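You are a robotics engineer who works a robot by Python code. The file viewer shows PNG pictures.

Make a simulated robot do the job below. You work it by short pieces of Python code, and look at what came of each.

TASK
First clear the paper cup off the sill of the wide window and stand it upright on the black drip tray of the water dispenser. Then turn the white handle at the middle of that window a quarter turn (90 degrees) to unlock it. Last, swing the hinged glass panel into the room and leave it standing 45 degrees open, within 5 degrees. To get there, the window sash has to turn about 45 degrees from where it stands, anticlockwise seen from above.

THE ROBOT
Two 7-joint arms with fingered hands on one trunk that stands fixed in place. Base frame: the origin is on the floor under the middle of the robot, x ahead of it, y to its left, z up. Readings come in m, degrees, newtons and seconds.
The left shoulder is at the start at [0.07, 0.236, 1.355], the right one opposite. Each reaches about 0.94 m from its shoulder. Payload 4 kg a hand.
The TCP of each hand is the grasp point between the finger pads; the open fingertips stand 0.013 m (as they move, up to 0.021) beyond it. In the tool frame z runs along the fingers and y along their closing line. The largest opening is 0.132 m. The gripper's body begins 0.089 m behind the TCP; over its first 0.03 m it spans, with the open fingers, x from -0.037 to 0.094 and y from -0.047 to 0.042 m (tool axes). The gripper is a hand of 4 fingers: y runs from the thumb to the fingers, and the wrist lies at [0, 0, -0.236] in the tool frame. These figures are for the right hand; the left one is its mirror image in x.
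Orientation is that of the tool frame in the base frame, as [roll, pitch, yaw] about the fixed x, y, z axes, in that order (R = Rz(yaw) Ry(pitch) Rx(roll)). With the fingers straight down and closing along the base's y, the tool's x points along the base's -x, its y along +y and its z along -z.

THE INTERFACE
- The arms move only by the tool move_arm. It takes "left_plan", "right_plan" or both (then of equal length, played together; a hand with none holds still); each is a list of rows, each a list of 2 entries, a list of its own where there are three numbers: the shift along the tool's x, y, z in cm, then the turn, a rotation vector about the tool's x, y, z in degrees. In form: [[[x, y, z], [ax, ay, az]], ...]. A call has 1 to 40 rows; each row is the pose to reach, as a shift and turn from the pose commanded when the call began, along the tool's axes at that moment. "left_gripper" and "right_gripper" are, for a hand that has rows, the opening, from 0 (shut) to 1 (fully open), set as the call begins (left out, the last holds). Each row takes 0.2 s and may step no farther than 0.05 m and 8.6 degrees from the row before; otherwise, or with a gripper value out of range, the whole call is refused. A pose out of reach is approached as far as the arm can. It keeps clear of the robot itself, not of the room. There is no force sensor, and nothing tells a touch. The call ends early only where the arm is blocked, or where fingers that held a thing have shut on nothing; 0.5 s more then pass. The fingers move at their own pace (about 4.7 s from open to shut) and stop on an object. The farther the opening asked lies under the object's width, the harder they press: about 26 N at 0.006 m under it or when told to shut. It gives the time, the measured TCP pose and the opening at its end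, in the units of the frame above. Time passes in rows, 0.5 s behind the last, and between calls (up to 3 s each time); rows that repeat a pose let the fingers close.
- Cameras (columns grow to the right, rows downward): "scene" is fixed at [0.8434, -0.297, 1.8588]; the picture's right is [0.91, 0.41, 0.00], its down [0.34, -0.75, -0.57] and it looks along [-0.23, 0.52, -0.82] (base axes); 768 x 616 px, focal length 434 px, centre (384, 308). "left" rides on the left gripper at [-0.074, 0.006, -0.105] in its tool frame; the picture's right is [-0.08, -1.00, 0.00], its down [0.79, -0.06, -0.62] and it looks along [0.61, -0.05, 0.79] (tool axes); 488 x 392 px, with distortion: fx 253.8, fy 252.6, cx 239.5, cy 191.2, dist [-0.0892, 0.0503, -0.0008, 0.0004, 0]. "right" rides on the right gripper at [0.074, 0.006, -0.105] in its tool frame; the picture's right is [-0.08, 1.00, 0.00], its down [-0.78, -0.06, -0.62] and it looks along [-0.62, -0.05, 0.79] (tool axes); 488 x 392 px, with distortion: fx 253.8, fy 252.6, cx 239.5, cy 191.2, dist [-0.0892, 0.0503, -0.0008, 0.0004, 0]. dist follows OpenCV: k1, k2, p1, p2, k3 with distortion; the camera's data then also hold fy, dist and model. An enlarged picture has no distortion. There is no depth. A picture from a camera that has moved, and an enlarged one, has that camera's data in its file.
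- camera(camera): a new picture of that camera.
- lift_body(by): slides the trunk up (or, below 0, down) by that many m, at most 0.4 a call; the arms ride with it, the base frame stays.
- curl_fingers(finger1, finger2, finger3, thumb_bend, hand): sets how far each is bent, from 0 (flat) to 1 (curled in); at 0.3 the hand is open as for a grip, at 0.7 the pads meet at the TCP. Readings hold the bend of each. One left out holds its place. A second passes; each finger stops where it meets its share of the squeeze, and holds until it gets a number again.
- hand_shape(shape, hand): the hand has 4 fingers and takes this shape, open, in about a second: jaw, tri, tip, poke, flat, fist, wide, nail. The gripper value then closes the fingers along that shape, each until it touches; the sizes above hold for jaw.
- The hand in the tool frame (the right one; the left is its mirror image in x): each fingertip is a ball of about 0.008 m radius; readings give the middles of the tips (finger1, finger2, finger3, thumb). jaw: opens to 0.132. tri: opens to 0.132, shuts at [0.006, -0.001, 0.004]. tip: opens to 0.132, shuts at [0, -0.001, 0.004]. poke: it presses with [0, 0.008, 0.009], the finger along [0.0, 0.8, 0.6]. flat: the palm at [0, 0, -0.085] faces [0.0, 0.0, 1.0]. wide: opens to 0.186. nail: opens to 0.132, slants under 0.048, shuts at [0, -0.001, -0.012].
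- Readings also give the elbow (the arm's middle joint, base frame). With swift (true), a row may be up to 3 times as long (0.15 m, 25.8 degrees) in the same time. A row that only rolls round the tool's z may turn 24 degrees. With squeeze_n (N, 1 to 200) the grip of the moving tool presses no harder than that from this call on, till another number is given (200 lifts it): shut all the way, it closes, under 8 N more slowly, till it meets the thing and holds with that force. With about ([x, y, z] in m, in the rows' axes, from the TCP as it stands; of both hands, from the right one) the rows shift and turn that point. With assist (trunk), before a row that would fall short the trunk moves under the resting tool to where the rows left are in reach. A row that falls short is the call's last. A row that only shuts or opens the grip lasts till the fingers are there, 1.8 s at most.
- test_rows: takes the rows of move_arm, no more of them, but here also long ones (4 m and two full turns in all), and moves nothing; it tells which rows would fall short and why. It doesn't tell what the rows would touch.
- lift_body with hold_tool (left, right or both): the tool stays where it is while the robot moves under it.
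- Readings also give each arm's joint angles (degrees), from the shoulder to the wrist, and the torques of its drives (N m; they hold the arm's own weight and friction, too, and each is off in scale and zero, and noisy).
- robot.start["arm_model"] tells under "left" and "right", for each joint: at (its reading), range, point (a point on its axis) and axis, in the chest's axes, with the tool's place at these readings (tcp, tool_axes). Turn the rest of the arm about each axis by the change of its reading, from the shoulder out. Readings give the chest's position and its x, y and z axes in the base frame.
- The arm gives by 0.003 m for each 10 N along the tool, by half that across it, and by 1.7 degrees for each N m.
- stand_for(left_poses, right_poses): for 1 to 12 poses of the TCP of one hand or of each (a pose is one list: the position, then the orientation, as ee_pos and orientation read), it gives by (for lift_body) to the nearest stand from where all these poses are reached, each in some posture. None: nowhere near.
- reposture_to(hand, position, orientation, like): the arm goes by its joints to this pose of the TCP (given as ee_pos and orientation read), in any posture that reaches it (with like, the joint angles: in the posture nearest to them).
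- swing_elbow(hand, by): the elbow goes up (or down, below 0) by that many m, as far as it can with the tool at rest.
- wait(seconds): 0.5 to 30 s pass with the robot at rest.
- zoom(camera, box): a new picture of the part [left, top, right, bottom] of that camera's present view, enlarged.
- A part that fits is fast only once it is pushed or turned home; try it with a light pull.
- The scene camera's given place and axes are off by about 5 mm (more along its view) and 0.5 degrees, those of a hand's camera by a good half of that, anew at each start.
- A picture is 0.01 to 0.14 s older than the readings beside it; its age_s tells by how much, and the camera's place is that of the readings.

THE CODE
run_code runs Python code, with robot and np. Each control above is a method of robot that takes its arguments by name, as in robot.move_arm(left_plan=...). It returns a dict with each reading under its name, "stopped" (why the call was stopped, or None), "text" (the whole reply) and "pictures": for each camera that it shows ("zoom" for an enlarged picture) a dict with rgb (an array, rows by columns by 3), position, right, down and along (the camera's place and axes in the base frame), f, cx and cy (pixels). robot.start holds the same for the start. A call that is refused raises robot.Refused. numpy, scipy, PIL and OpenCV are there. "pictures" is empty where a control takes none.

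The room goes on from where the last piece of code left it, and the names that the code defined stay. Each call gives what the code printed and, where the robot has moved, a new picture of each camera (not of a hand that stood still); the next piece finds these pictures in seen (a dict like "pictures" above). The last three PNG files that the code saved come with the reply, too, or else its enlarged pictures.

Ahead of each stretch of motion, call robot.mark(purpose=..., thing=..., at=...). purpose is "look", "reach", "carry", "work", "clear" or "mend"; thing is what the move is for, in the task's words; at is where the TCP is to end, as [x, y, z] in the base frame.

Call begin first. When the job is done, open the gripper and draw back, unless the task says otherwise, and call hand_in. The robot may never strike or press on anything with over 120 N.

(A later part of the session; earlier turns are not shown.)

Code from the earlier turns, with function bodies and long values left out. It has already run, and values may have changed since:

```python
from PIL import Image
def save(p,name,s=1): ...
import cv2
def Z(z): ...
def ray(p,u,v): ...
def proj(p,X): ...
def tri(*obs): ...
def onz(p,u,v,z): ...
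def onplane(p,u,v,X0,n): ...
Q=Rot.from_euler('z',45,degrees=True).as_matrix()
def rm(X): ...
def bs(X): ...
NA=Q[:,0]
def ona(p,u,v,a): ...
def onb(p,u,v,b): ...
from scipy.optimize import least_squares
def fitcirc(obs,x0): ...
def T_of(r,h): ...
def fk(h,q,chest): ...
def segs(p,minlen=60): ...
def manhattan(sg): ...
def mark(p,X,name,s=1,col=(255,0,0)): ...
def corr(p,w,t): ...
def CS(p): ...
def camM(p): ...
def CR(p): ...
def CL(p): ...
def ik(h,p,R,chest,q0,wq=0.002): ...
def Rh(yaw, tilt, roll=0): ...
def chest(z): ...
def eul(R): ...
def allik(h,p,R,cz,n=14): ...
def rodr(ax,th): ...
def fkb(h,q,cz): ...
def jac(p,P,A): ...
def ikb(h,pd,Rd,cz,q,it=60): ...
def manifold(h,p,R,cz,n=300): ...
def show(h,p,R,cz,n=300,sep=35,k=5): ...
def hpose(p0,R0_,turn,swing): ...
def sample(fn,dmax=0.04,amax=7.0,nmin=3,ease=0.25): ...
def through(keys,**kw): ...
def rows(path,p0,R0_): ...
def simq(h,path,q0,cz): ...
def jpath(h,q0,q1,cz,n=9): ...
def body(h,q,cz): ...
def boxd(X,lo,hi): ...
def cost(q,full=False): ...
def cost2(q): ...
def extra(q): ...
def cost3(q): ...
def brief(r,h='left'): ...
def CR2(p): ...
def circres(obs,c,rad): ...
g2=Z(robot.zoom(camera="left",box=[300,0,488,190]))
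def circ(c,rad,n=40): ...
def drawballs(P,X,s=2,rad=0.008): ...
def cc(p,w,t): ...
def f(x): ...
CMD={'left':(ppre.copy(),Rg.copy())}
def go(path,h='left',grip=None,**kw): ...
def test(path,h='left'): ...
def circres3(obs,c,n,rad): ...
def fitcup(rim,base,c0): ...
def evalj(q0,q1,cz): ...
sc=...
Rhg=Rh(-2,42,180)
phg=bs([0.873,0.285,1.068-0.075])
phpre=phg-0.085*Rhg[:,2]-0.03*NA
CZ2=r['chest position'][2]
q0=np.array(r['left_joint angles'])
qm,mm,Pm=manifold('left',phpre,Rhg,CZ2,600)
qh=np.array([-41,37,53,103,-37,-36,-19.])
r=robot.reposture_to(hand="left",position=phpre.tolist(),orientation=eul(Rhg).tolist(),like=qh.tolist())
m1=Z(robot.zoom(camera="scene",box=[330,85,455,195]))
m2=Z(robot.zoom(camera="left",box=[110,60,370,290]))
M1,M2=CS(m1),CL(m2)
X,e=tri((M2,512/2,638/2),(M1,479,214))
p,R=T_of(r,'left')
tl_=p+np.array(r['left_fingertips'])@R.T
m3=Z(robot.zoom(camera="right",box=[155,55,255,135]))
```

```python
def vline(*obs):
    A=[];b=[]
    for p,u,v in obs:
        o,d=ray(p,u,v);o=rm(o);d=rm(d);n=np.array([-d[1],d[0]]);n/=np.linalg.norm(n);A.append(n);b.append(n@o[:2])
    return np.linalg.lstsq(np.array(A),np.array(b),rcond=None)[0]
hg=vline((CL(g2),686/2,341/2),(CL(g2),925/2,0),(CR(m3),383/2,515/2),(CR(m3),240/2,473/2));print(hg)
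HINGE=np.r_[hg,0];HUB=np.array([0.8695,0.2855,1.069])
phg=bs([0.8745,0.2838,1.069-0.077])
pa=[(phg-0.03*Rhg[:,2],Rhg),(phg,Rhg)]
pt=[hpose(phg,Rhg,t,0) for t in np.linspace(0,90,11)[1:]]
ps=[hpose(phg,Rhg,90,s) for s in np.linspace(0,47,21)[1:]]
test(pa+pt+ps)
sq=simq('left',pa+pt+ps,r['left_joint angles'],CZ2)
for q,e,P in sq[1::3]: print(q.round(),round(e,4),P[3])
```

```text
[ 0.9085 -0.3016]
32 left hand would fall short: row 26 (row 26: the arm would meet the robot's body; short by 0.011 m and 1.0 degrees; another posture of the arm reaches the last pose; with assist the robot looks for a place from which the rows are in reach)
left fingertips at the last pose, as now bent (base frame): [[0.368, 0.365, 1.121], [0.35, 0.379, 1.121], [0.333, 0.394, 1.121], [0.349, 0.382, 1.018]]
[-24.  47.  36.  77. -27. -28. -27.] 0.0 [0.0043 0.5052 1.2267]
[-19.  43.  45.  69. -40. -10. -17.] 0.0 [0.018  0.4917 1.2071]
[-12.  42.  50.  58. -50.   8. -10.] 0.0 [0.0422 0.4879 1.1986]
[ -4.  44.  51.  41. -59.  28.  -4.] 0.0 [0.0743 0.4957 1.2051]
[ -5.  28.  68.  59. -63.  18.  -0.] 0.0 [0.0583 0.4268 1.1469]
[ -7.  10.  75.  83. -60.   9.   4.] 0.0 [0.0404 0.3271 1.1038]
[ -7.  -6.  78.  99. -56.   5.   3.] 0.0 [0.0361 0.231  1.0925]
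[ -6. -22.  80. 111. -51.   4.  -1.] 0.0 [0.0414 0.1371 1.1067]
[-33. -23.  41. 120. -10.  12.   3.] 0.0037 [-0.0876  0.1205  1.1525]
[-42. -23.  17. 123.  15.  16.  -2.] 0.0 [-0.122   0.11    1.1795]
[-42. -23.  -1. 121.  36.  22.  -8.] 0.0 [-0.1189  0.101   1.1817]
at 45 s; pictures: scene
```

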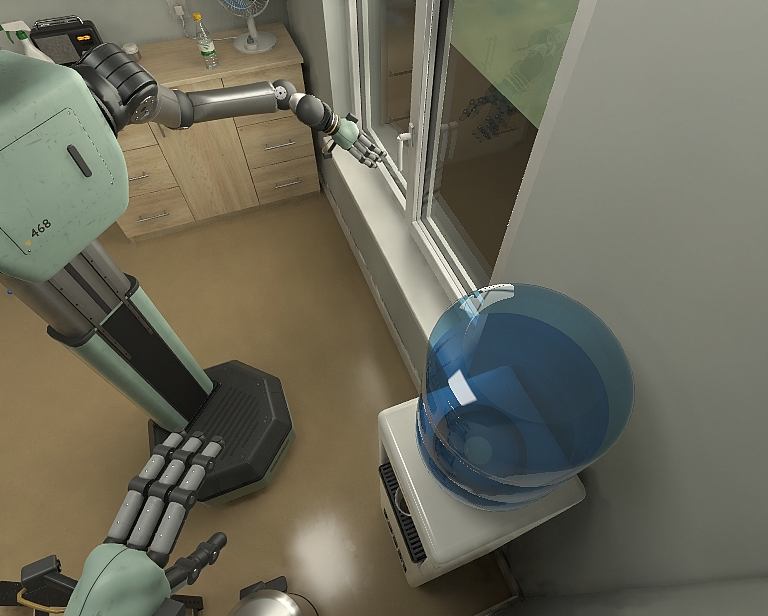

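```python
HINGE=np.array([0.912,-0.305,0])
def nullwalk(q,p,R,cz,n=60,step=3):
    out=[q];prev=None
    for i in range(n):
        pp,RR_,P,A=fkb('left',q[None],cz);v=np.linalg.svd(jac(pp,P,A)[0])[2][-1]
        if prev is None:
            if fkb('left',(q+v)[None],cz)[2][0,3,2]<P[0,3,2]: v=-v
        elif v@prev<0: v=-v
        prev=v;q=ikb('left',p,R,cz,(q+step*v)[None],5)[0][0];out.append(q)
    return out
full=through([CMD['left'],(phg,Rhg)],dmax=0.02)+[hpose(phg,Rhg,t,0) for t in np.linspace(0,90,19)[1:]]+[hpose(phg,Rhg,90,s) for s in np.linspace(0,46,47)[1:]]
for q in nullwalk(np.array(r['left_joint angles']),phpre,Rhg,CZ2)[::6]:
    sq=simq('left',full,q,CZ2);Qs=np.array([s[0] for s in sq])
    print(q.round(),'elbz %.3f'%fkb('left',q[None],CZ2)[2][0,3,2],'| turned',sq[-47][0].round(),'| end',sq[-1][0].round(),'maxerr %.4f'%max(s[1] for s in sq),'minJ2 %.0f maxJ5 %.0f minJ1 %.0f'%(Qs[:,1].min(),Qs[:,4].max(),Qs[:,0].min()))
```

```text
[-41.  37.  53. 102. -38. -35. -20.] elbz 1.229 | turned [ -2.  46.  50.  35. -61.  35.  -2.] | end [-43. -23.   1. 122.  33.  21.  -8.] maxerr 0.0186 minJ2 -23 maxJ5 33 minJ1 -43
[-51.  44.  50. 103. -30. -32. -11.] elbz 1.279 | turned [ -9.  45.  42.  44. -46.  42.  13.] | end [-43. -23.   1. 122.  33.  21.  -8.] maxerr 0.0029 minJ2 -23 maxJ5 33 minJ1 -51
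[-63.  51.  49. 104. -23. -29.  -2.] elbz 1.331 | turned [-16.  47.  33.  51. -27.  46.  30.] | end [-43. -23.   1. 122.  33.  21.  -8.] maxerr 0.0001 minJ2 -23 maxJ5 33 minJ1 -62
[-66.  53.  49. 104. -21. -29.   0.] elbz 1.344 | turned [-17.  47.  30.  52. -21.  47.  35.] | end [-43. -23.   1. 122.  33.  21.  -8.] maxerr 0.0000 minJ2 -23 maxJ5 33 minJ1 -66
[-66.  53.  49. 104. -21. -29.   0.] elbz 1.344 | turned [-17.  47.  30.  52. -21.  47.  35.] | end [-43. -23.   1. 122.  33.  21.  -8.] maxerr 0.0000 minJ2 -23 maxJ5 33 minJ1 -66
[-66.  53.  49. 104. -21. -29.   0.] elbz 1.344 | turned [-17.  47.  30.  52. -21.  47.  35.] | end [-43. -23.   1. 122.  33.  21.  -8.] maxerr 0.0000 minJ2 -23 maxJ5 33 minJ1 -66
[-66.  53.  49. 104. -21. -29.   0.] elbz 1.344 | turned [-17.  47.  30.  52. -21.  47.  35.] | end [-43. -23.   1. 122.  33.  21.  -8.] maxerr 0.0000 minJ2 -23 maxJ5 33 minJ1 -66
[-66.  53.  49. 104. -21. -29.   0.] elbz 1.344 | turned [-17.  47.  30.  52. -21.  47.  35.] | end [-43. -23.   1. 122.  33.  21.  -8.] maxerr 0.0000 minJ2 -23 maxJ5 33 minJ1 -66
[-66.  53.  49. 104. -21. -29.   0.] elbz 1.344 | turned [-17.  47.  30.  52. -21.  47.  35.] | end [-43. -23.   1. 122.  33.  21.  -8.] maxerr 0.0000 minJ2 -23 maxJ5 33 minJ1 -66
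[-66.  53.  49. 104. -21. -29.   0.] elbz 1.344 | turned [-17.  47.  30.  52. -21.  47.  35.] | end [-43. -23.   1. 122.  33.  21.  -8.] maxerr 0.0000 minJ2 -23 maxJ5 33 minJ1 -66
[-66.  53.  49. 104. -21. -29.   0.] elbz 1.344 | turned [-17.  47.  30.  52. -21.  47.  35.] | end [-43. -23.   1. 122.  33.  21.  -8.] maxerr 0.0000 minJ2 -23 maxJ5 33 minJ1 -66
at 45 s; pictures: none, as the robot has not moved
```

```python
sw=[hpose(phg,Rhg,90,s) for s in np.linspace(0,46,47)]
qt=simq('left',full,r['left_joint angles'],CZ2)
for s0 in (0,20):
  print('at',s0)
  for q in nullwalk(qt[-47+s0][0],*sw[s0],CZ2,80)[::8]:
    sq=simq('left',sw[s0:],q,CZ2);Qs=np.array([s[0] for s in sq])
    print(q.round(),'elbz %.3f'%fkb('left',q[None],CZ2)[2][0,3,2],'| end',sq[-1][0].round(),'maxerr %.4f'%max(s[1] for s in sq),'minJ2 %.0f maxJ5 %.0f minJ1 %.0f'%(Qs[:,1].min(),Qs[:,4].max(),Qs[:,0].min()))
```

```text
at 0
[ -2.  46.  50.  35. -61.  35.  -2.] elbz 1.213 | end [-43. -23.   1. 122.  33.  21.  -8.] maxerr 0.0186 minJ2 -23 maxJ5 33 minJ1 -43
[  5.  49.  54.  21. -71.  30. -15.] elbz 1.233 | end [ 57. -23. 147. 129. -84.  17. -35.] maxerr 0.3211 minJ2 -23 maxJ5 -69 minJ1 4
[ 12.  55.  42.   8. -72.  39. -19.] elbz 1.265 | end [ 154.  147. -136.  114.  -43.   63.  -32.] maxerr 1.3313 minJ2 55 maxJ5 84 minJ1 12
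[ 18.  57.  26.   2. -71.  50. -18.] elbz 1.281 | end [ 154.  147. -136.  114.  -43.   63.  -32.] maxerr 1.3106 minJ2 56 maxJ5 84 minJ1 15
[ 19.  58.  24.   2. -70.  51. -17.] elbz 1.283 | end [ 154.  147. -136.  114.  -43.   63.  -32.] maxerr 1.3107 minJ2 56 maxJ5 84 minJ1 15
[ 19.  58.  24.   2. -70.  51. -17.] elbz 1.283 | end [ 154.  147. -136.  114.  -43.   63.  -32.] maxerr 1.3107 minJ2 56 maxJ5 84 minJ1 15
[ 19.  58.  24.   2. -70.  51. -17.] elbz 1.283 | end [ 154.  147. -136.  114.  -43.   63.  -32.] maxerr 1.3107 minJ2 56 maxJ5 84 minJ1 15
[ 19.  58.  24.   2. -70.  51. -17.] elbz 1.283 | end [ 154.  147. -136.  114.  -43.   63.  -32.] maxerr 1.3107 minJ2 56 maxJ5 84 minJ1 15
[ 19.  58.  24.   2. -70.  51. -17.] elbz 1.283 | end [ 154.  147. -136.  114.  -43.   63.  -32.] maxerr 1.3107 minJ2 56 maxJ5 84 minJ1 15
[ 19.  58.  24.   2. -70.  51. -17.] elbz 1.283 | end [ 154.  147. -136.  114.  -43.   63.  -32.] maxerr 1.3107 minJ2 56 maxJ5 84 minJ1 15
[ 19.  58.  24.   2. -70.  51. -17.] elbz 1.283 | end [ 154.  147. -136.  114.  -43.   63.  -32.] maxerr 1.3107 minJ2 56 maxJ5 84 minJ1 15
at 20
[ -9.  -9.  76. 102. -52.   6.   4.] elbz 1.095 | end [-43. -23.   1. 122.  33.  21.  -8.] maxerr 0.0186 minJ2 -23 maxJ5 33 minJ1 -43
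[-20.  -5.  63. 104. -38.  11.  11.] elbz 1.107 | end [-43. -23.   1. 122.  33.  21.  -8.] maxerr 0.0035 minJ2 -23 maxJ5 33 minJ1 -43
[-29.   1.  51. 105. -22.  14.  19.] elbz 1.128 | end [-43. -23.   1. 122.  33.  21.  -8.] maxerr 0.0005 minJ2 -23 maxJ5 33 minJ1 -43
[-38.   9.  40. 105.  -6.  16.  26.] elbz 1.155 | end [-43. -23.   1. 122.  33.  21.  -8.] maxerr 0.0000 minJ2 -23 maxJ5 33 minJ1 -43
[-44.  18.  30. 105.  11.  16.  35.] elbz 1.187 | end [-42. -21.  -1. 122.  35.  21.  -7.] maxerr 0.0000 minJ2 -21 maxJ5 35 minJ1 -46
[-49.  29.  20. 105.  27.  13.  43.] elbz 1.222 | end [-41.  -9. -11. 121.  53.  18.  -3.] maxerr 0.0000 minJ2 -9 maxJ5 53 minJ1 -50
[-53.  40.  10. 103.  43.   9.  50.] elbz 1.256 | end [-37.   2. -20. 119.  68.  14.   1.] maxerr 0.0000 minJ2 2 maxJ5 68 minJ1 -53
[-54.  52.  -1. 101.  58.   4.  57.] elbz 1.285 | end [-33.  11. -29. 118.  80.  10.   3.] maxerr 0.0000 minJ2 11 maxJ5 80 minJ1 -54
[-50.  62. -15.  99.  71.  -3.  63.] elbz 1.308 | end [-31.  14. -32. 117.  84.   8.   4.] maxerr 0.0000 minJ2 14 maxJ5 84 minJ1 -50
[-42.  70. -32.  97.  81. -10.  66.] elbz 1.321 | end [-31.  14. -32. 117.  84.   8.   4.] maxerr 0.0001 minJ2 14 maxJ5 84 minJ1 -42
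[-34.  73. -44.  96.  84. -13.  67.] elbz 1.325 | end [-31.  14. -32. 117.  84.   8.   4.] maxerr 0.0020 minJ2 14 maxJ5 84 minJ1 -41
at 45 s; pictures: none, as the robot has not moved
```

```python
path=through([CMD['left'],(phg,Rhg)],dmax=0.02)
robot.mark(purpose="reach",thing="white handle of the window",at=phg.tolist())
r=go(path,grip=0.3);print(r['left_fingertips'])
p,R=T_of(r,'left');tl_=p+np.array(r['left_fingertips'])@R.T;print(rm(tl_))
m1=Z(robot.zoom(camera="scene",box=[340,95,465,195]));m2=Z(robot.zoom(camera="left",box=[70,60,410,350]))
save(m1,'a.png');save(m2,'b.png',2)
```

```text
stopped None t 46.6 left room [0.8754 0.2844 0.992 ] eul [179.9, -47.8, 42.9] open 0.0402 
 q [-24.4, 47.5, 36.3, 76.6, -27.8, -27.6, -27.2] tau [3.1, 17.35, 7.58, 5.61, 1.53, 0.47, -0.15] 
 elb [0.004, 0.5054, 1.2271] chest [0.0041, 0.0017, 1.4399] bend [0.58, 0.58, 0.58, 0.58]
 err [0.0009 0.0006 0.    ] [-0.1742 -0.2001  0.0669]
[[-0.0233, 0.0267, 0.0047], [0.0001, 0.0279, 0.0055], [0.0226, 0.0277, 0.0056], [-0.0005, -0.0287, 0.0023]]
[[0.8622 0.2582 0.9716]
 [0.8785 0.2564 0.9884]
 [0.8937 0.256  1.005 ]
 [0.8779 0.313  0.9901]]
at 47 s; pictures: scene, left, a.png, b.png
```

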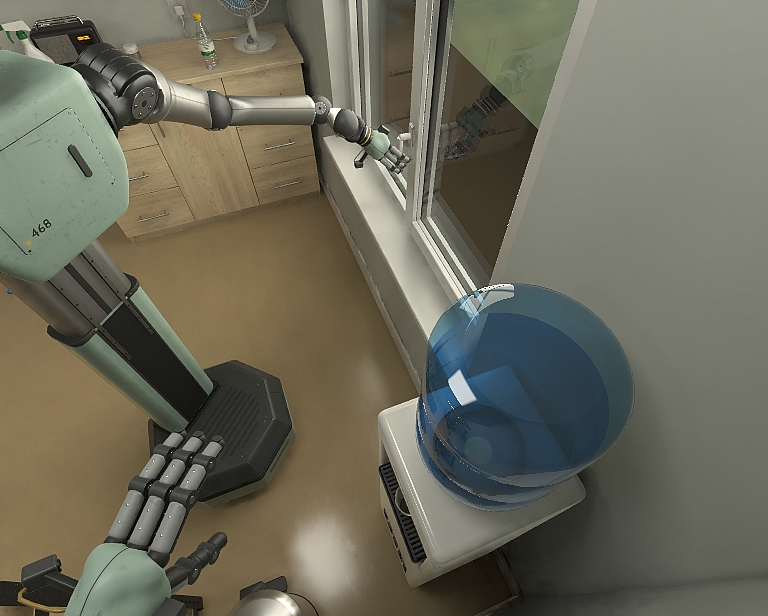

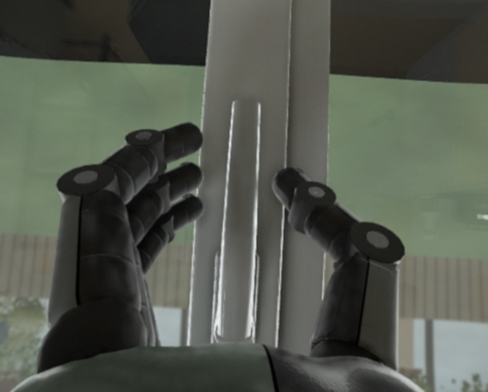

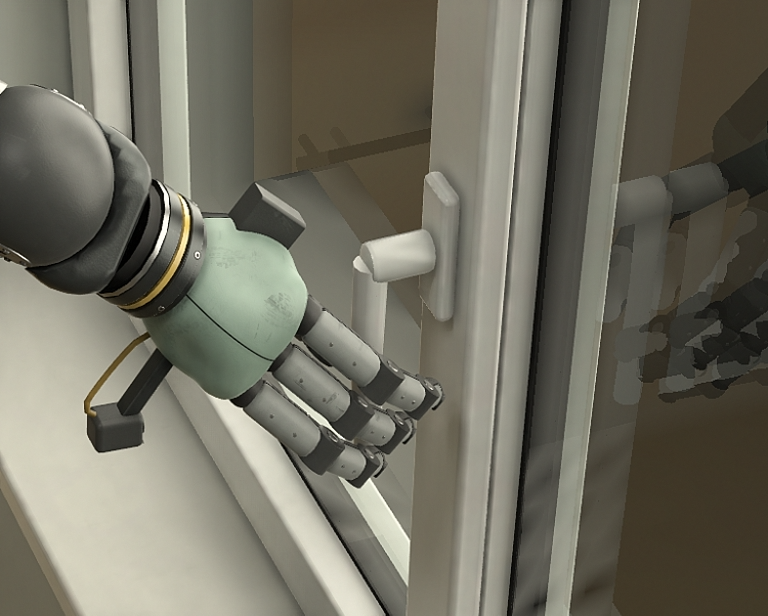

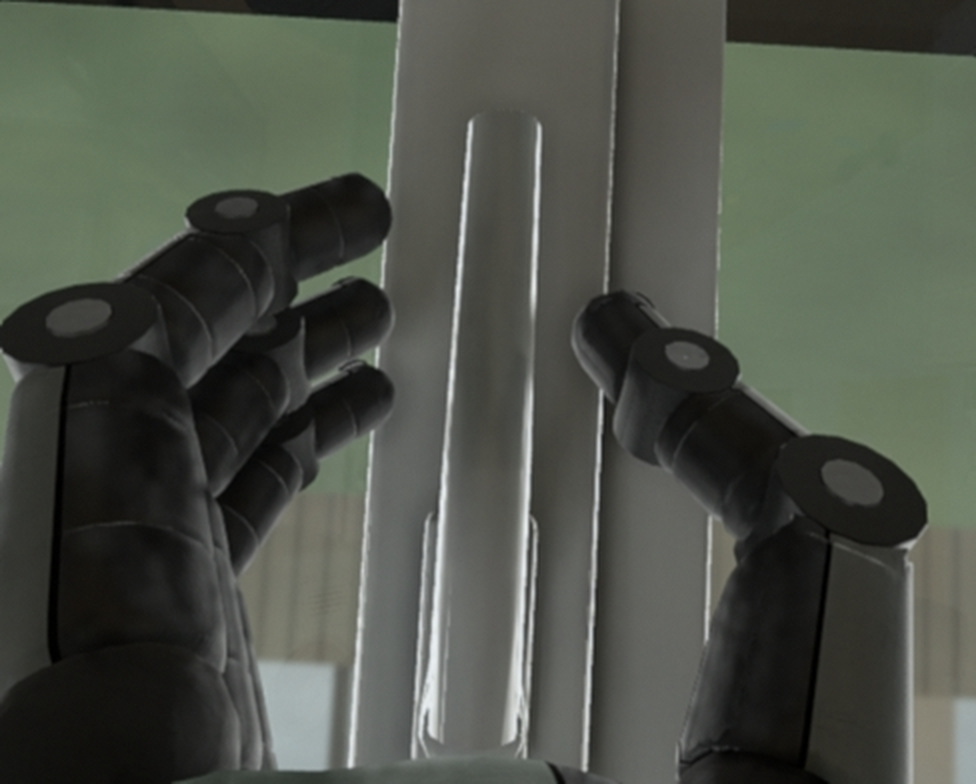

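```python
rfree=r
r=go([CMD['left']],grip=0.0);print(r['left_fingertips'])
p,R=T_of(r,'left');tl_=p+np.array(r['left_fingertips'])@R.T;print(rm(tl_))
m1=Z(robot.zoom(camera="scene",box=[340,95,465,195]));m2=Z(robot.zoom(camera="left",box=[70,60,410,350]))
save(m1,'a.png');save(m2,'b.png',2)
```

```text
stopped None t 49.5 left room [0.8755 0.2849 0.9916] eul [179.4, -47.6, 43.3] open 0.0104 
 q [-24.2, 47.6, 36.4, 76.4, -28.1, -27.5, -27.1] tau [3.18, 17.24, 7.43, 5.97, 1.07, 0.65, -0.21] 
 elb [0.004, 0.5054, 1.2271] chest [0.004, 0.0021, 1.4399] bend [0.7, 0.68, 0.75, 0.65]
 err [ 0.001   0.0011 -0.0004] [-0.3778 -0.3989 -0.2036]
[[-0.0234, 0.0088, 0.0054], [0.0006, 0.0119, 0.0056], [0.023, -0.0034, 0.0004], [-0.0002, -0.0143, 0.0025]]
[[0.8634 0.2764 0.9707]
 [0.8796 0.2728 0.9884]
 [0.8914 0.2878 1.0083]
 [0.8777 0.2991 0.9897]]
at 49 s; pictures: scene, left, a.png, b.png
```

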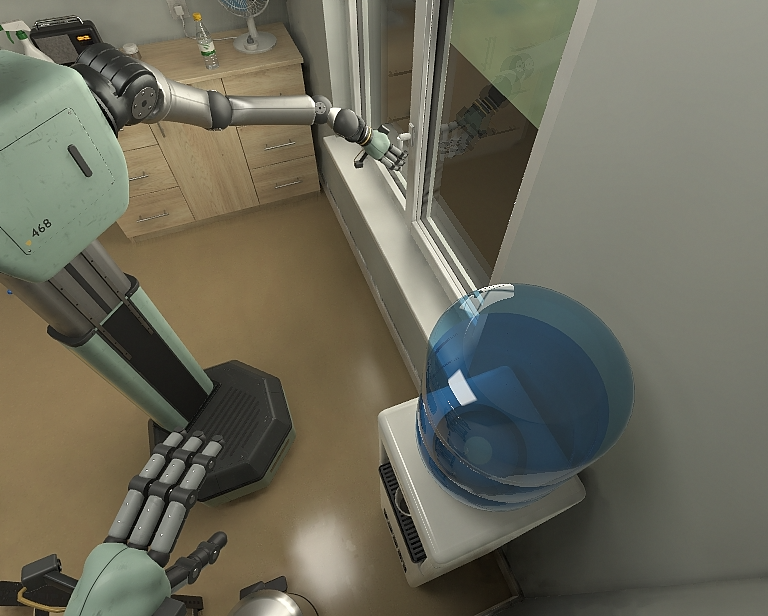

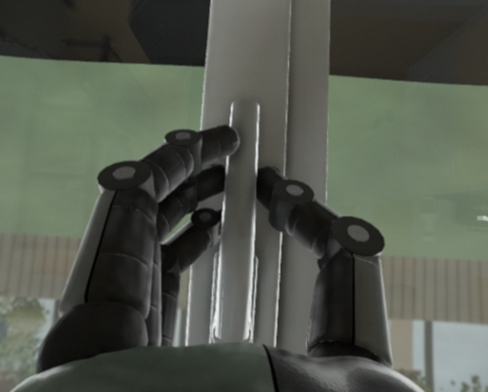

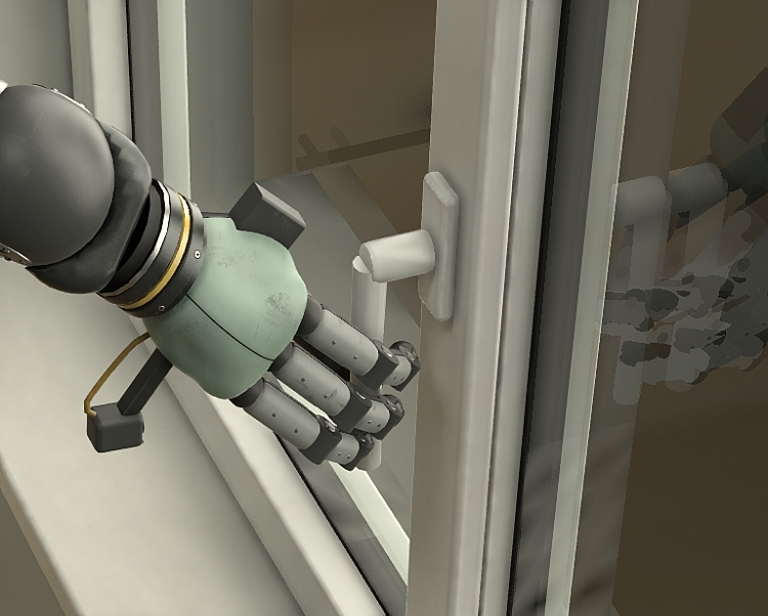

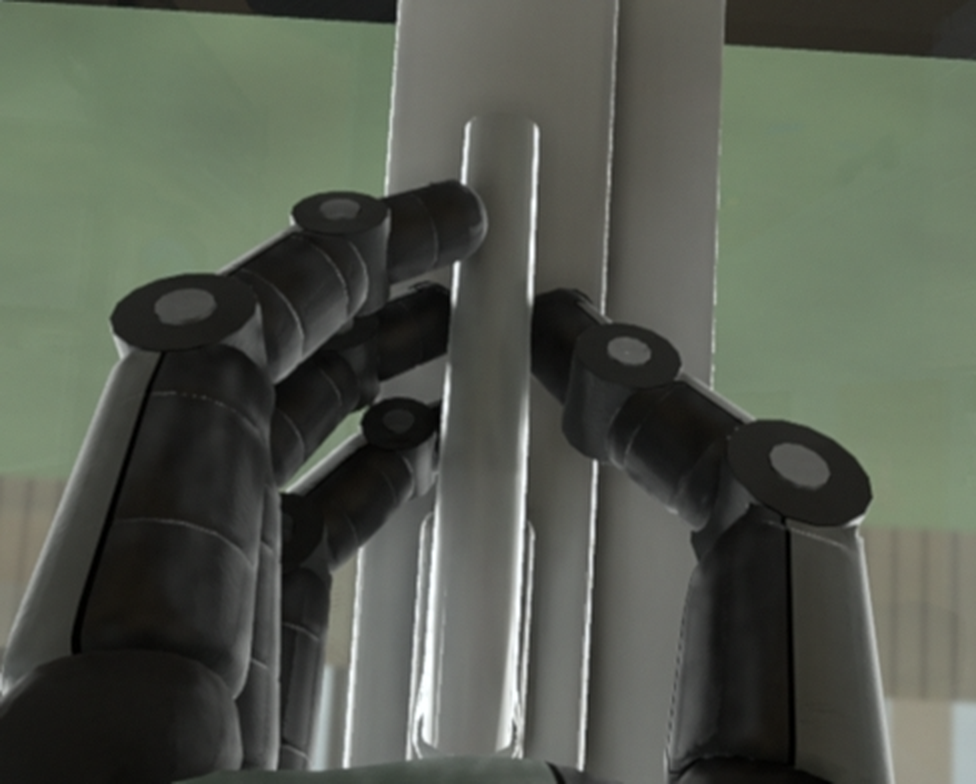

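```python
rgrip=r;Lgrip=m2
def status(r,box=[340,95,465,195]):
    print(r['left_fingertips'])
    global m1,m2
    m1=Z(robot.zoom(camera="scene",box=box));m2=Z(robot.zoom(camera="left",box=[70,60,410,350]))
    save(m1,'a.png');save(m2,'b.png',2)
robot.mark(purpose="work",thing="white handle of the window",at=hpose(phg,Rhg,90,0)[0].tolist())
r=go([hpose(phg,Rhg,t,0) for t in (2,5,8)]);status(r)
```

```text
stopped None t 50.6 left room [0.8739 0.2823 0.9925] eul [168.7, -47.6, 52.3] open 0.0094 
 q [-22.9, 46.0, 39.1, 74.8, -31.1, -23.1, -24.1] tau [8.0, 15.87, 1.88, 12.83, -1.52, 4.12, -0.01] 
 elb [0.0033, 0.5016, 1.2224] chest [0.0003, 0.0038, 1.4395] bend [0.72, 0.7, 0.76, 0.65]
 err [-0.0006  0.0092 -0.0005] [ 0.9522  0.0025 -0.3109]
[[-0.0233, 0.0043, 0.003], [0.0002, 0.009, 0.0051], [0.0233, -0.0049, 0.0009], [-0.0004, -0.0171, 0.0032]]
at 51 s; pictures: scene, left, a.png, b.png
```

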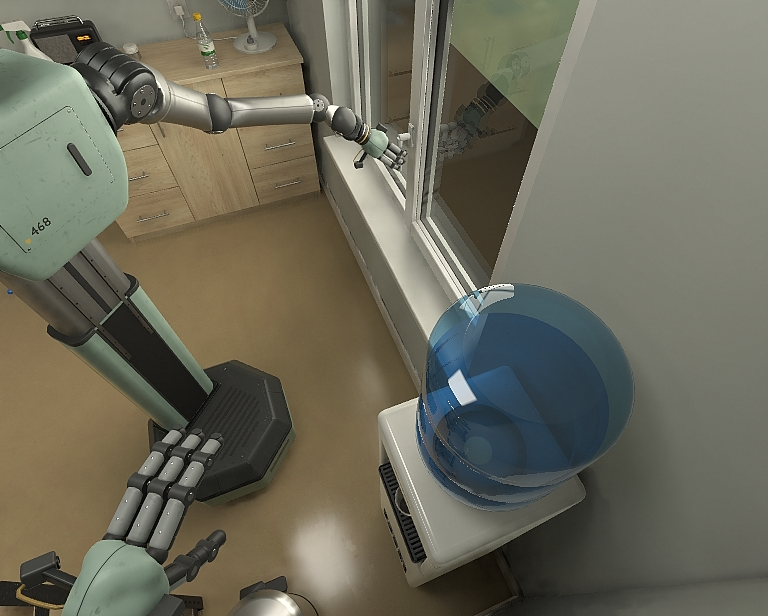

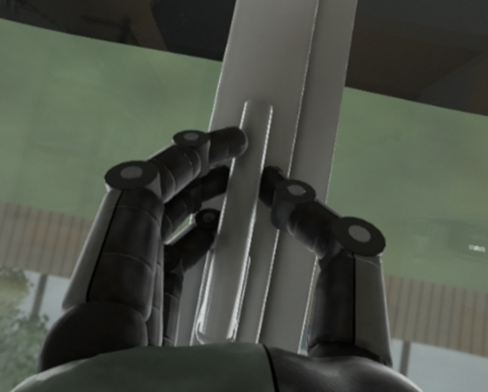

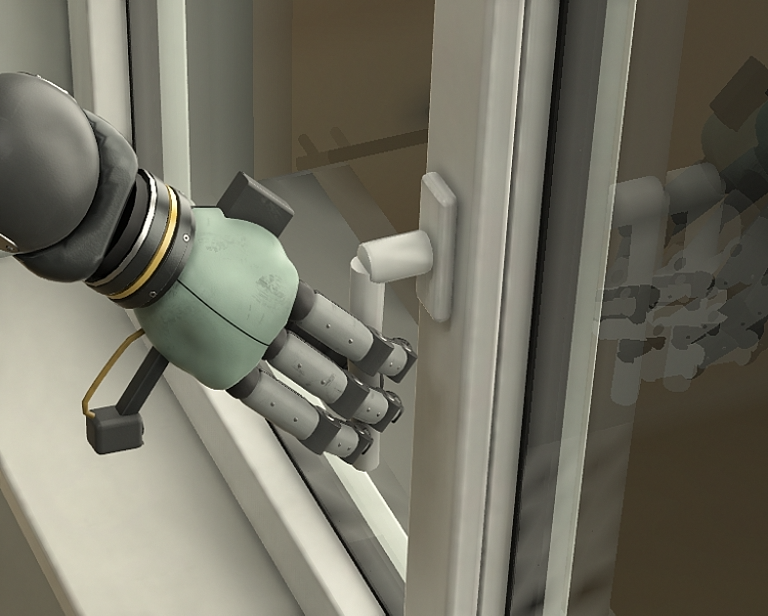

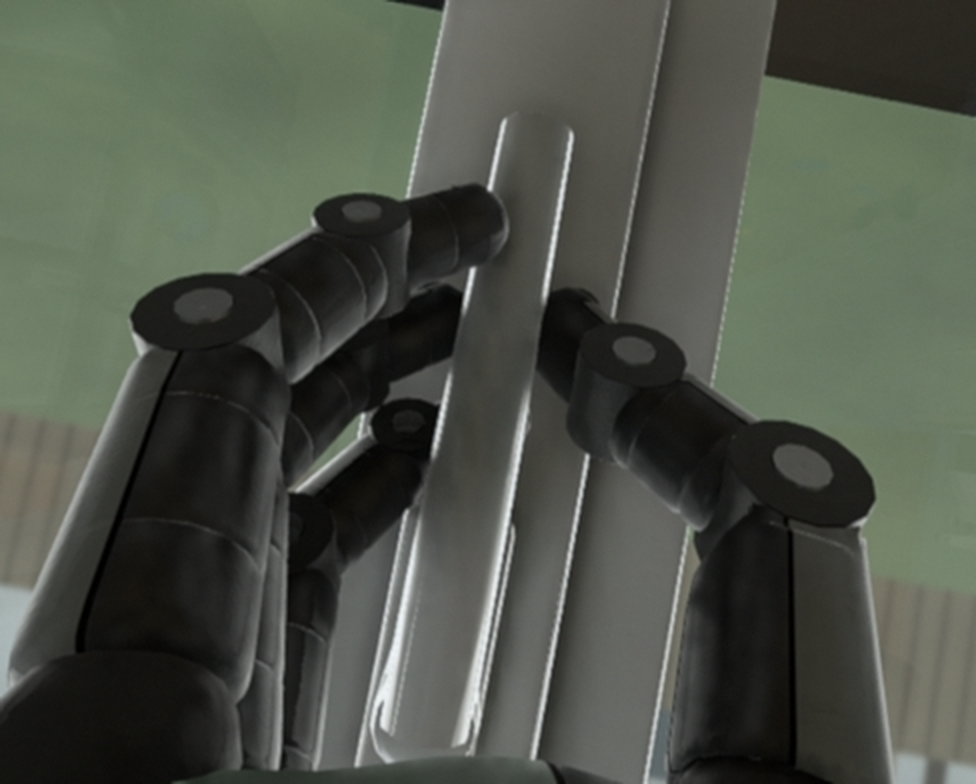

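```python
def wrench(r,ref):
    q=np.array([r['left_joint angles']]);p,R,P,A=fkb('left',q,r['chest position'][2]);J=jac(p,P,A)[0];J[3:]/=0.3
    dt=np.array(r['left_joint torques'])-(np.array(ref['left_joint torques']) if isinstance(ref,dict) else ref)
    W=1/np.array([.7,.7,.4,.4,.12,.12,.08]);reg=np.diag([1/60]*3+[1/0.6]*3)
    x=np.linalg.lstsq(np.r_[J.T*W[:,None],reg],np.r_[dt*W,np.zeros(6)],rcond=None)[0]
    print('force by hand (room)',rm(x[:3]).round(1),'torque',rm(x[3:]).round(2))
wrench(rgrip,rfree);wrench(r,rfree)
for P_,pts in((Lgrip,[(502,130),(480,700)]),(m2,[(537,130),(428,700)])):
    a,b=[ona(CL(P_),u/2,v/2,0.871) for u,v in pts];print(a,b,np.degrees(np.arctan2(b[1]-a[1],b[2]-a[2])))
```

```text
force by hand (room) [-1.9 -0.4  1.2] torque [-0.11  0.21 -0.22]
force by hand (room) [ -1.6 -18.2  -0.7] torque [-0.16  0.07  0.  ]
[0.871  0.2854 0.946 ] [0.871  0.2879 1.0608] 1.234835094589795
[0.871  0.2852 0.9475] [0.871  0.2853 1.065 ] 0.0750142637557206
at 51 s; pictures: none, as the robot has not moved
```

```python
robot.mark(purpose="work",thing="white handle of the window",at=hpose(phg,Rhg,-90,0)[0].tolist())
r=go([hpose(phg,Rhg,t,0) for t in (5,0,-5,-8)]);status(r);wrench(r,rfree)
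```

```text
stopped None t 51.9 left room [0.8745 0.286  0.9944] eul [-170.3, -47.0, 35.3] open 0.0087 
 q [-26.0, 49.0, 33.8, 78.4, -24.3, -31.8, -29.7] tau [-2.54, 16.6, 11.84, -1.22, 3.18, -3.26, -0.48] 
 elb [0.0007, 0.5058, 1.2383] chest [0.0078, -0.0002, 1.4403] bend [0.66, 0.67, 0.76, 0.66]
 err [ 0.     -0.0086  0.0019] [-1.3485 -0.2372 -0.6596]
[[-0.0232, 0.0139, 0.0058], [-0.0004, 0.0148, 0.0055], [0.0227, -0.0056, -0.0001], [0.0001, -0.013, 0.0017]]
force by hand (room) [-6.3 16.6  3.6] torque [ 0.29 -0.36 -0.16]
at 52 s; pictures: scene, right, left, a.png, b.png
```

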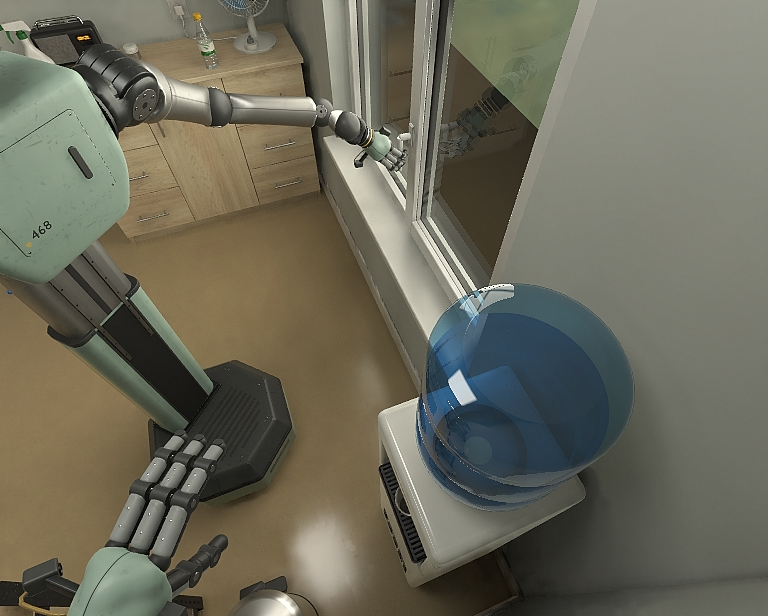

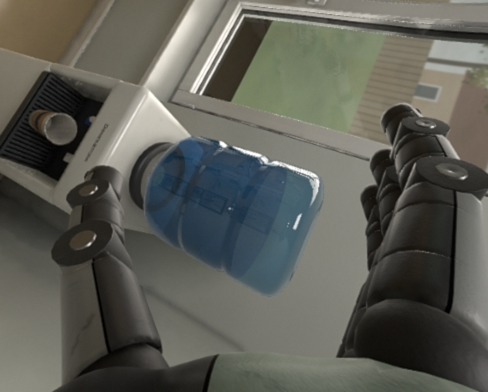

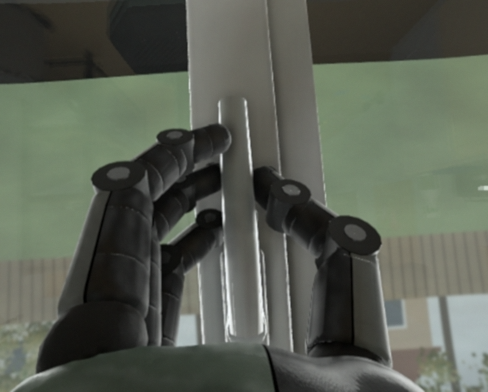

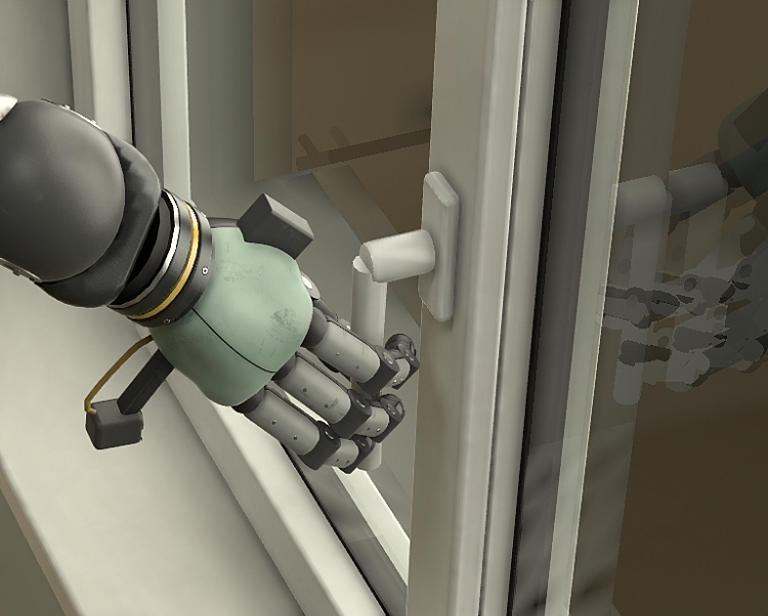

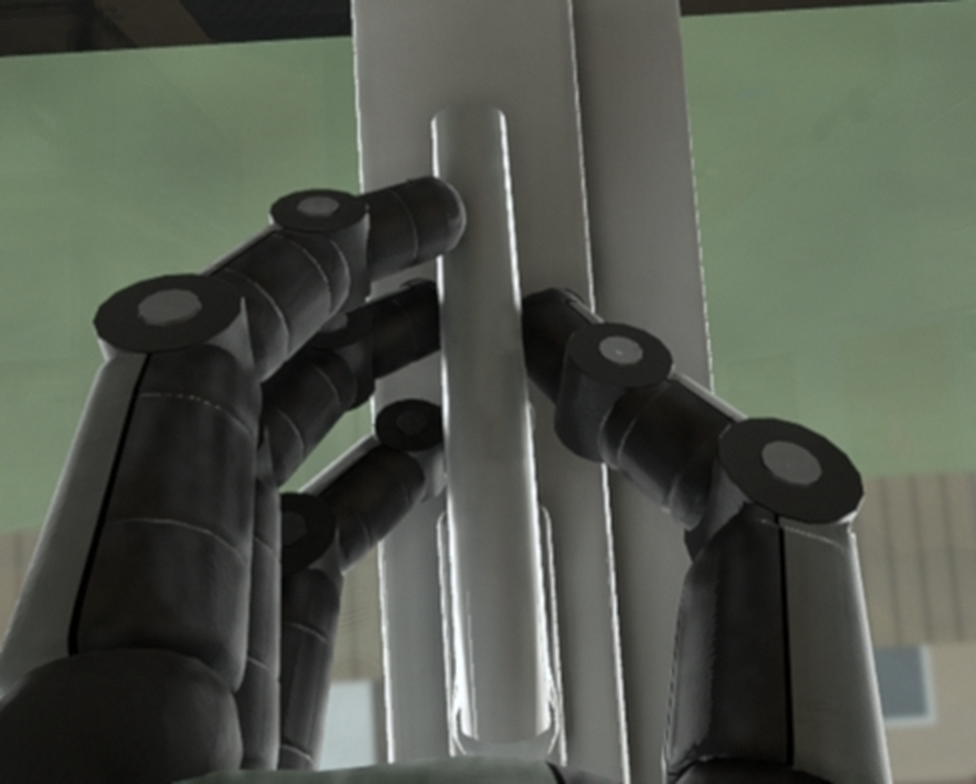

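```python
import glob,os
fs=sorted(glob.glob('*_zoom.png'));print(fs[-10:])
im=Image.open(fs[-1]);print(im.info)
from scipy.ndimage import map_coordinates, gaussian_filter
def gray(f): return np.array(Image.open(f).convert('L'),np.float32)
sc=[gray(fs[i]) for i in(-8,-6,-4,-2)];print([s.shape for s in sc])
def shift(a,b,box):
    x0,y0,x1,y1=box;M=np.array([[1,0,x0],[0,1,y0]],np.float32)
    c,M=cv2.findTransformECC(a[y0:y1,x0:x1],b,M,cv2.MOTION_TRANSLATION,(3,200,1e-6),None,3);return (M[:,2]-[x0,y0]).round(2),round(c,3)
for s in sc: print(shift(sc[0],s,(350,170,465,300)))
Image.fromarray(np.hstack([cv2.resize(s[220:490,335:415],None,fx=3,fy=3,interpolation=cv2.INTER_CUBIC) for s in sc]).clip(0,255).astype(np.uint8)).save('a.png')
```

```text
[]
Traceback (most recent call last):
  File "code50", line 4, in <module>
    im=Image.open(fs[-1]);print(im.info)
                  ~~^^^^
IndexError: list index out of range
at 52 s; pictures: none, as the robot has not moved
```

```python
print(os.getcwd(),sorted(os.listdir('.')))
```

```text
/workdir/runs/start0 ['.link', '.mark', '.new', '.shown', 'a.png', 'b.png', 'c.png', 'now.json', 'pics', 'printed.txt']
at 52 s; pictures: none, as the robot has not moved
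```

```python
fs=sorted(glob.glob('pics/*_zoom.png'));print(fs[-10:])
from scipy.ndimage import map_coordinates, gaussian_filter
def gray(f): return np.array(Image.open(f).convert('L'),np.float32)
sc=[gray(fs[i]) for i in(-8,-6,-4,-2)];print([s.shape for s in sc])
def shift(a,b,box):
    x0,y0,x1,y1=box;M=np.array([[1,0,x0],[0,1,y0]],np.float32)
    c,M=cv2.findTransformECC(a[y0:y1,x0:x1],b,M,cv2.MOTION_TRANSLATION,(3,200,1e-6),None,3);return (M[:,2]-[x0,y0]).round(2),round(c,3)
for s in sc: print(shift(sc[0],s,(350,170,465,300)))
Image.fromarray(np.hstack([cv2.resize(s[220:490,335:415],None,fx=3,fy=3,interpolation=cv2.INTER_CUBIC) for s in sc]).clip(0,255).astype(np.uint8)).save('a.png')
print(Image.open(fs[-1]).info)
```

```text
['pics/111_zoom.png', 'pics/113_zoom.png', 'pics/117_zoom.png', 'pics/118_zoom.png', 'pics/121_zoom.png', 'pics/122_zoom.png', 'pics/125_zoom.png', 'pics/126_zoom.png', 'pics/129_zoom.png', 'pics/130_zoom.png']
[(616, 768), (616, 768), (616, 768), (616, 768)]
(array([-0.,  0.]), 1.0)
(array([-0.68,  0.22]), 0.997)
(array([-2.67,  0.73]), 0.996)
(array([-0.42,  0.13]), 0.997)
{}
at 52 s; pictures: a.png
```

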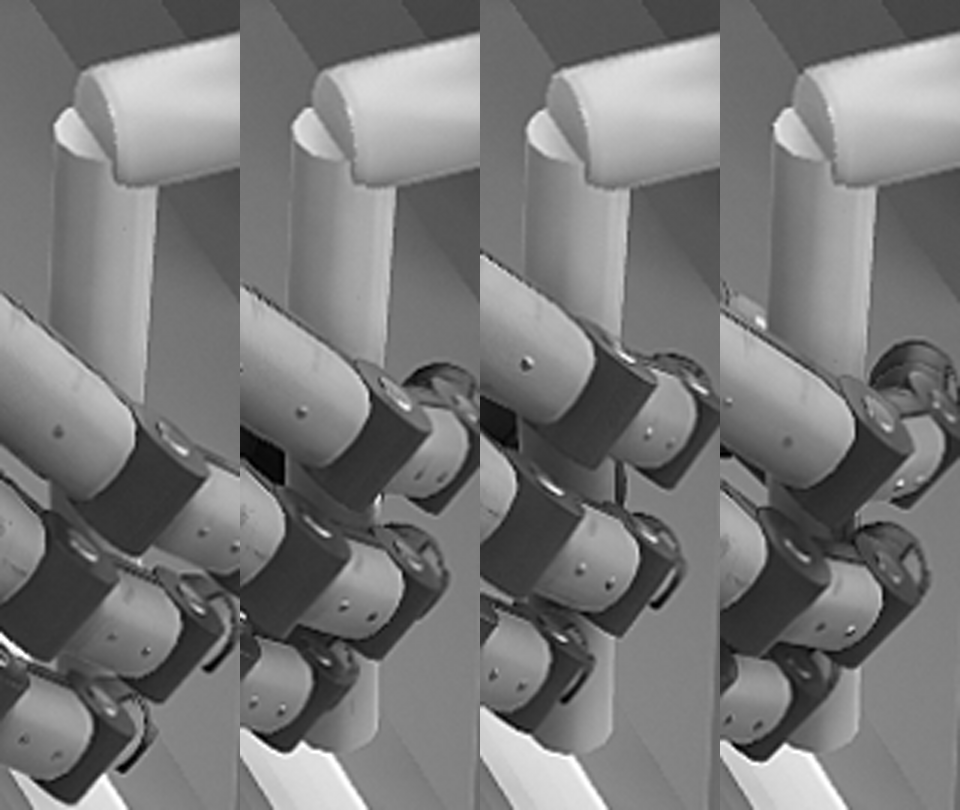

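```python
robot.mark(purpose="work",thing="white handle of the window",at=hpose(phg,Rhg,90,0)[0].tolist())
r=go([hpose(phg,Rhg,t,0) for t in (-4,2,8,12,15,16)]);status(r);wrench(r,rfree)
```

```text
stopped None t 53.9 left room [0.8781 0.2756 0.9961] eul [157.5, -46.3, 60.1] open 0.0098 
 q [-21.4, 45.4, 41.7, 72.1, -34.9, -17.5, -21.2] tau [7.76, 12.53, -1.32, 16.3, -4.66, 5.61, 0.19] 
 elb [0.0082, 0.4986, 1.2194] chest [0.0009, 0.008, 1.4404] bend [0.75, 0.73, 0.76, 0.64]
 err [0.0036 0.013  0.0006] [0.8041 0.1236 0.1696]
[[-0.0228, -0.0019, 0.0001], [-0.0005, 0.0015, 0.0015], [0.0224, -0.0054, -0.0012], [0.0004, -0.0215, 0.0033]]
force by hand (room) [-16.5 -26.7   4.4] torque [-0.31 -0.26  0.23]
at 54 s; pictures: scene, right, left, a.png, b.png
```

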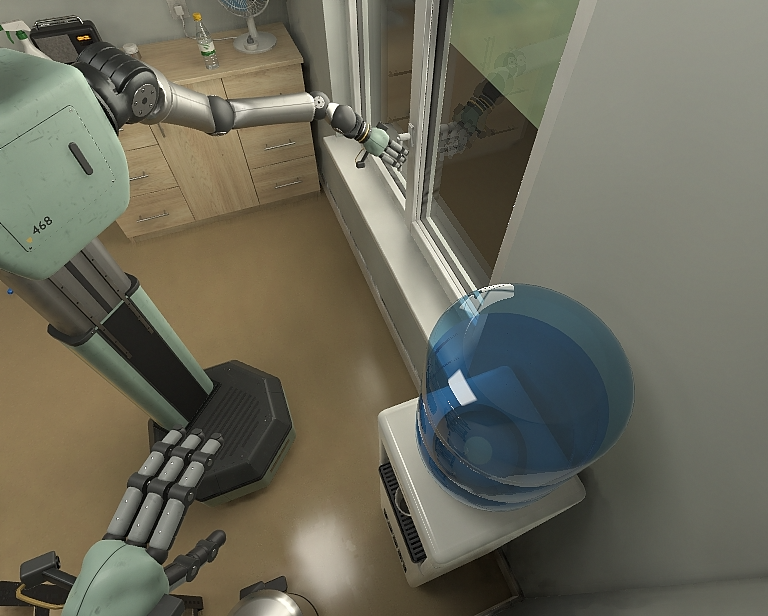

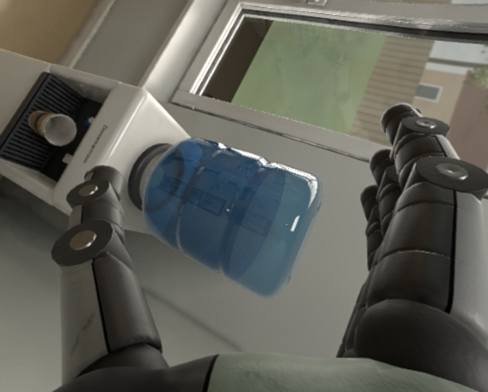

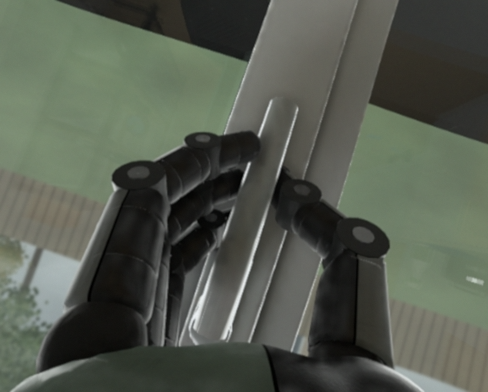

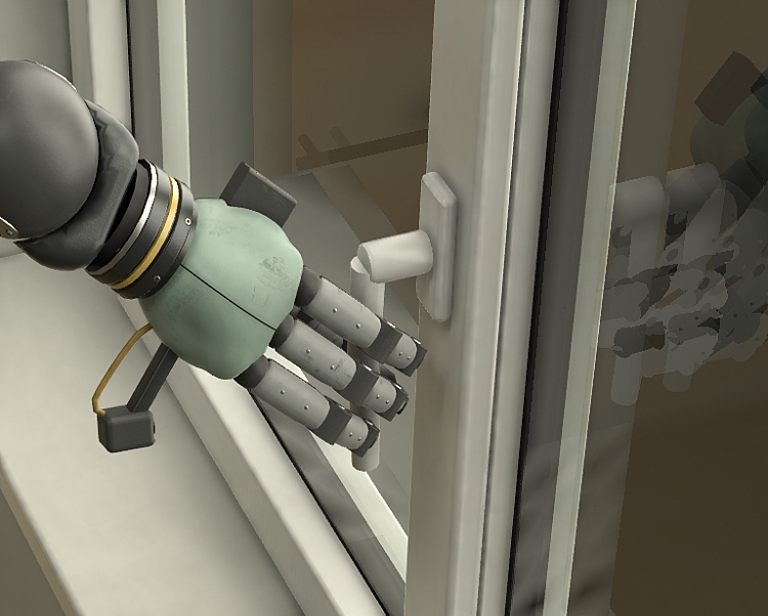

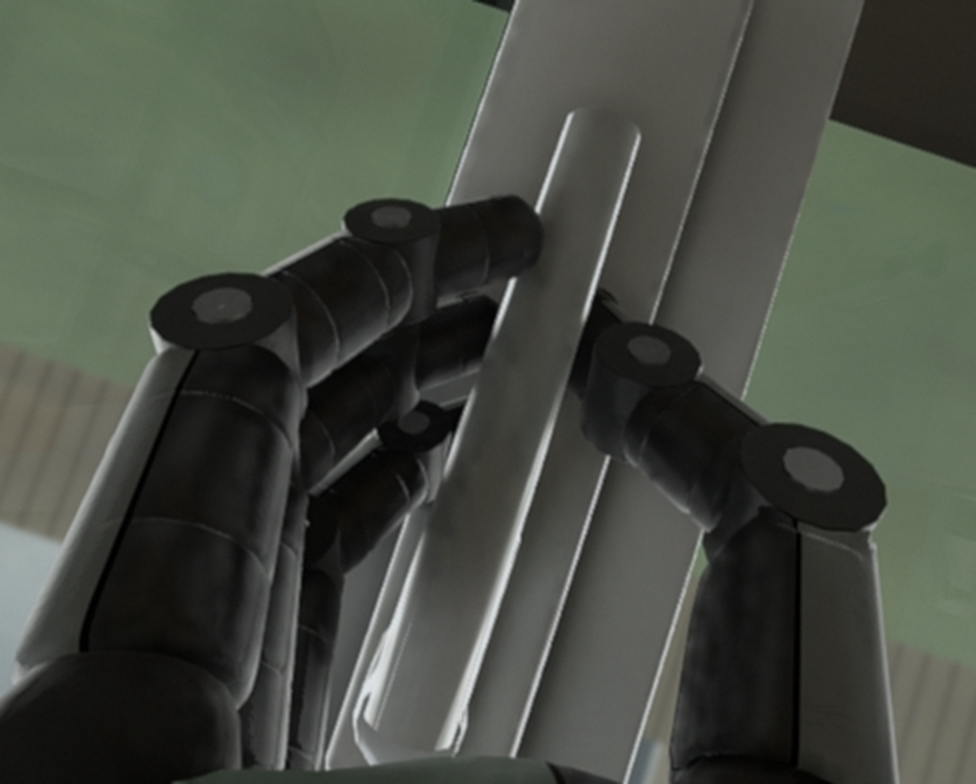

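```python
fs=sorted(glob.glob('pics/*_zoom.png'));print(sorted(os.listdir('pics'))[-8:])
scn=[gray(fs[i]) for i in(-10,-8,-6,-4,-2)];lf=[gray(fs[i]) for i in(-9,-7,-5,-3,-1)]
for s in scn[1:]: print('hub',shift(scn[1],s,(350,170,465,290)),'tip',shift(scn[1],s,(360,463,386,478)),'refl',shift(scn[1],s,(610,380,645,412)))
def ridge(g,p0,p1,w=7):
    ys=np.arange(p0[1],p1[1],2);pts=[]
    for y in ys:
        x=np.interp(y,[p0[1],p1[1]],[p0[0],p1[0]]);xs=np.arange(x-w,x+w,0.1);v=map_coordinates(g,[np.full_like(xs,y),xs],order=3,prefilter=False);pts.append((xs[v.argmax()],y))
    pts=np.array(pts);rr=least_squares(lambda k:k[0]+k[1]*pts[:,1]-pts[:,0],[p0[0],0],loss='cauchy',f_scale=0.3);return rr.x,np.median(np.abs(rr.fun))
Kc=np.array([[m2['f'],0,m2['cx']],[0,m2['f'],m2['cy']],[0,0,1]])
spec=[[((468,150),(441,500)),((540,150),(527,500)),((616,40),(584,740))],
      [((464,150),(438,500)),((536,150),(524,500)),((614,40),(581,740))],
      [((497,150),(422,500)),((569,150),(511,500)),((664,40),(539,740))],
      [((435,150),(449,500)),((508,150),(534,500)),((573,40),(614,600))],
      [((554,160),(438,500)),((631,160),(530,500)),((738,40),(520,740))]]
for g,sp in zip(lf,spec):
    ls=[ridge(g,np.array(a)//2,np.array(b)//2,3) for a,b in sp]
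    ns=[Kc.T@np.array([1,-k[1],-k[0]]) for k,_ in ls];ns=[n/np.linalg.norm(n) for n in ns]
    M=Q.T@camM(CL(m2))
    d=[np.cross(M@n,[1,0,0]) for n in ns];an=[np.degrees(np.arctan(x[1]/x[2])) for x in d]
    print(np.round(an,2),'lever-sash %.2f'%((an[0]+an[1])/2-an[2]),[round(e,2) for _,e in ls])
```

```text
['134_zoom.json', '134_zoom.png', '135_left.json', '135_left.png', '135_right.json', '135_right.png', '135_scene.json', '135_scene.png']
hub (array([-0.01,  0.  ]), 1.0) tip (array([0.05, 0.02]), 1.0) refl (array([-0.03,  0.06]), 1.0)
hub (array([-2.  ,  0.52]), 0.998) tip (array([0.01, 0.64]), 0.969) refl (array([-2.02,  0.32]), 0.995)
hub (array([ 0.27, -0.09]), 0.999) tip (array([ 0.08, -0.02]), 0.999) refl (array([0.25, 0.01]), 0.995)
hub (array([-1.98,  0.5 ]), 0.997) tip (array([0.05, 0.67]), 0.969) refl (array([-1.98,  0.38]), 0.996)
[14.4  16.35 15.36] lever-sash 0.01 [np.float64(0.06), np.float64(0.06), np.float64(0.13)]
[14.13 16.11 15.14] lever-sash -0.02 [np.float64(0.2), np.float64(0.09), np.float64(0.12)]
[6.71 8.67 7.64] lever-sash 0.05 [np.float64(0.2), np.float64(0.06), np.float64(0.11)]
[21.09 23.08 22.12] lever-sash -0.03 [np.float64(0.17), np.float64(0.13), np.float64(0.14)]
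[-0.82  1.05  0.03] lever-sash 0.08 [np.float64(0.2), np.float64(0.07), np.float64(0.1)]
at 54 s; pictures: none, as the robot has not moved
```

```python
def hp(t,lead=0,da=0,dr=0,sw=0):
    a=np.radians(t);p,R=hpose(phg+bs([da,-lead,-dr]),Rhg,t,sw);return p,R
p16,R16=hpose(phg,Rhg,16,0)
r=go([(p16+bs([0.004,-0.010,-0.002])*s,R16) for s in (0.3,0.65,0.9,1)]);status(r);wrench(r,rfree)
```

```text
stopped None t 55.0 left room [0.8838 0.2712 0.9945] eul [157.5, -46.5, 60.2] open 0.0096 
 q [-20.3, 45.7, 40.5, 71.6, -34.4, -17.7, -21.4] tau [9.53, 10.72, -5.16, 18.23, -6.72, 6.61, 0.28] 
 elb [0.0131, 0.4991, 1.2194] chest [-0.0001, 0.0075, 1.4403] bend [0.76, 0.75, 0.76, 0.63]
 err [0.0053 0.0185 0.001 ] [0.8763 0.3348 0.1839]
[[-0.0227, -0.0036, -0.0001], [-0.0002, -0.0007, -0.0002], [0.0224, -0.0054, -0.0012], [0.0002, -0.0193, 0.0034]]
force by hand (room) [-14.9 -35.2   1.2] torque [-0.25  0.37  0.24]
at 55 s; pictures: scene, left, a.png, b.png
```

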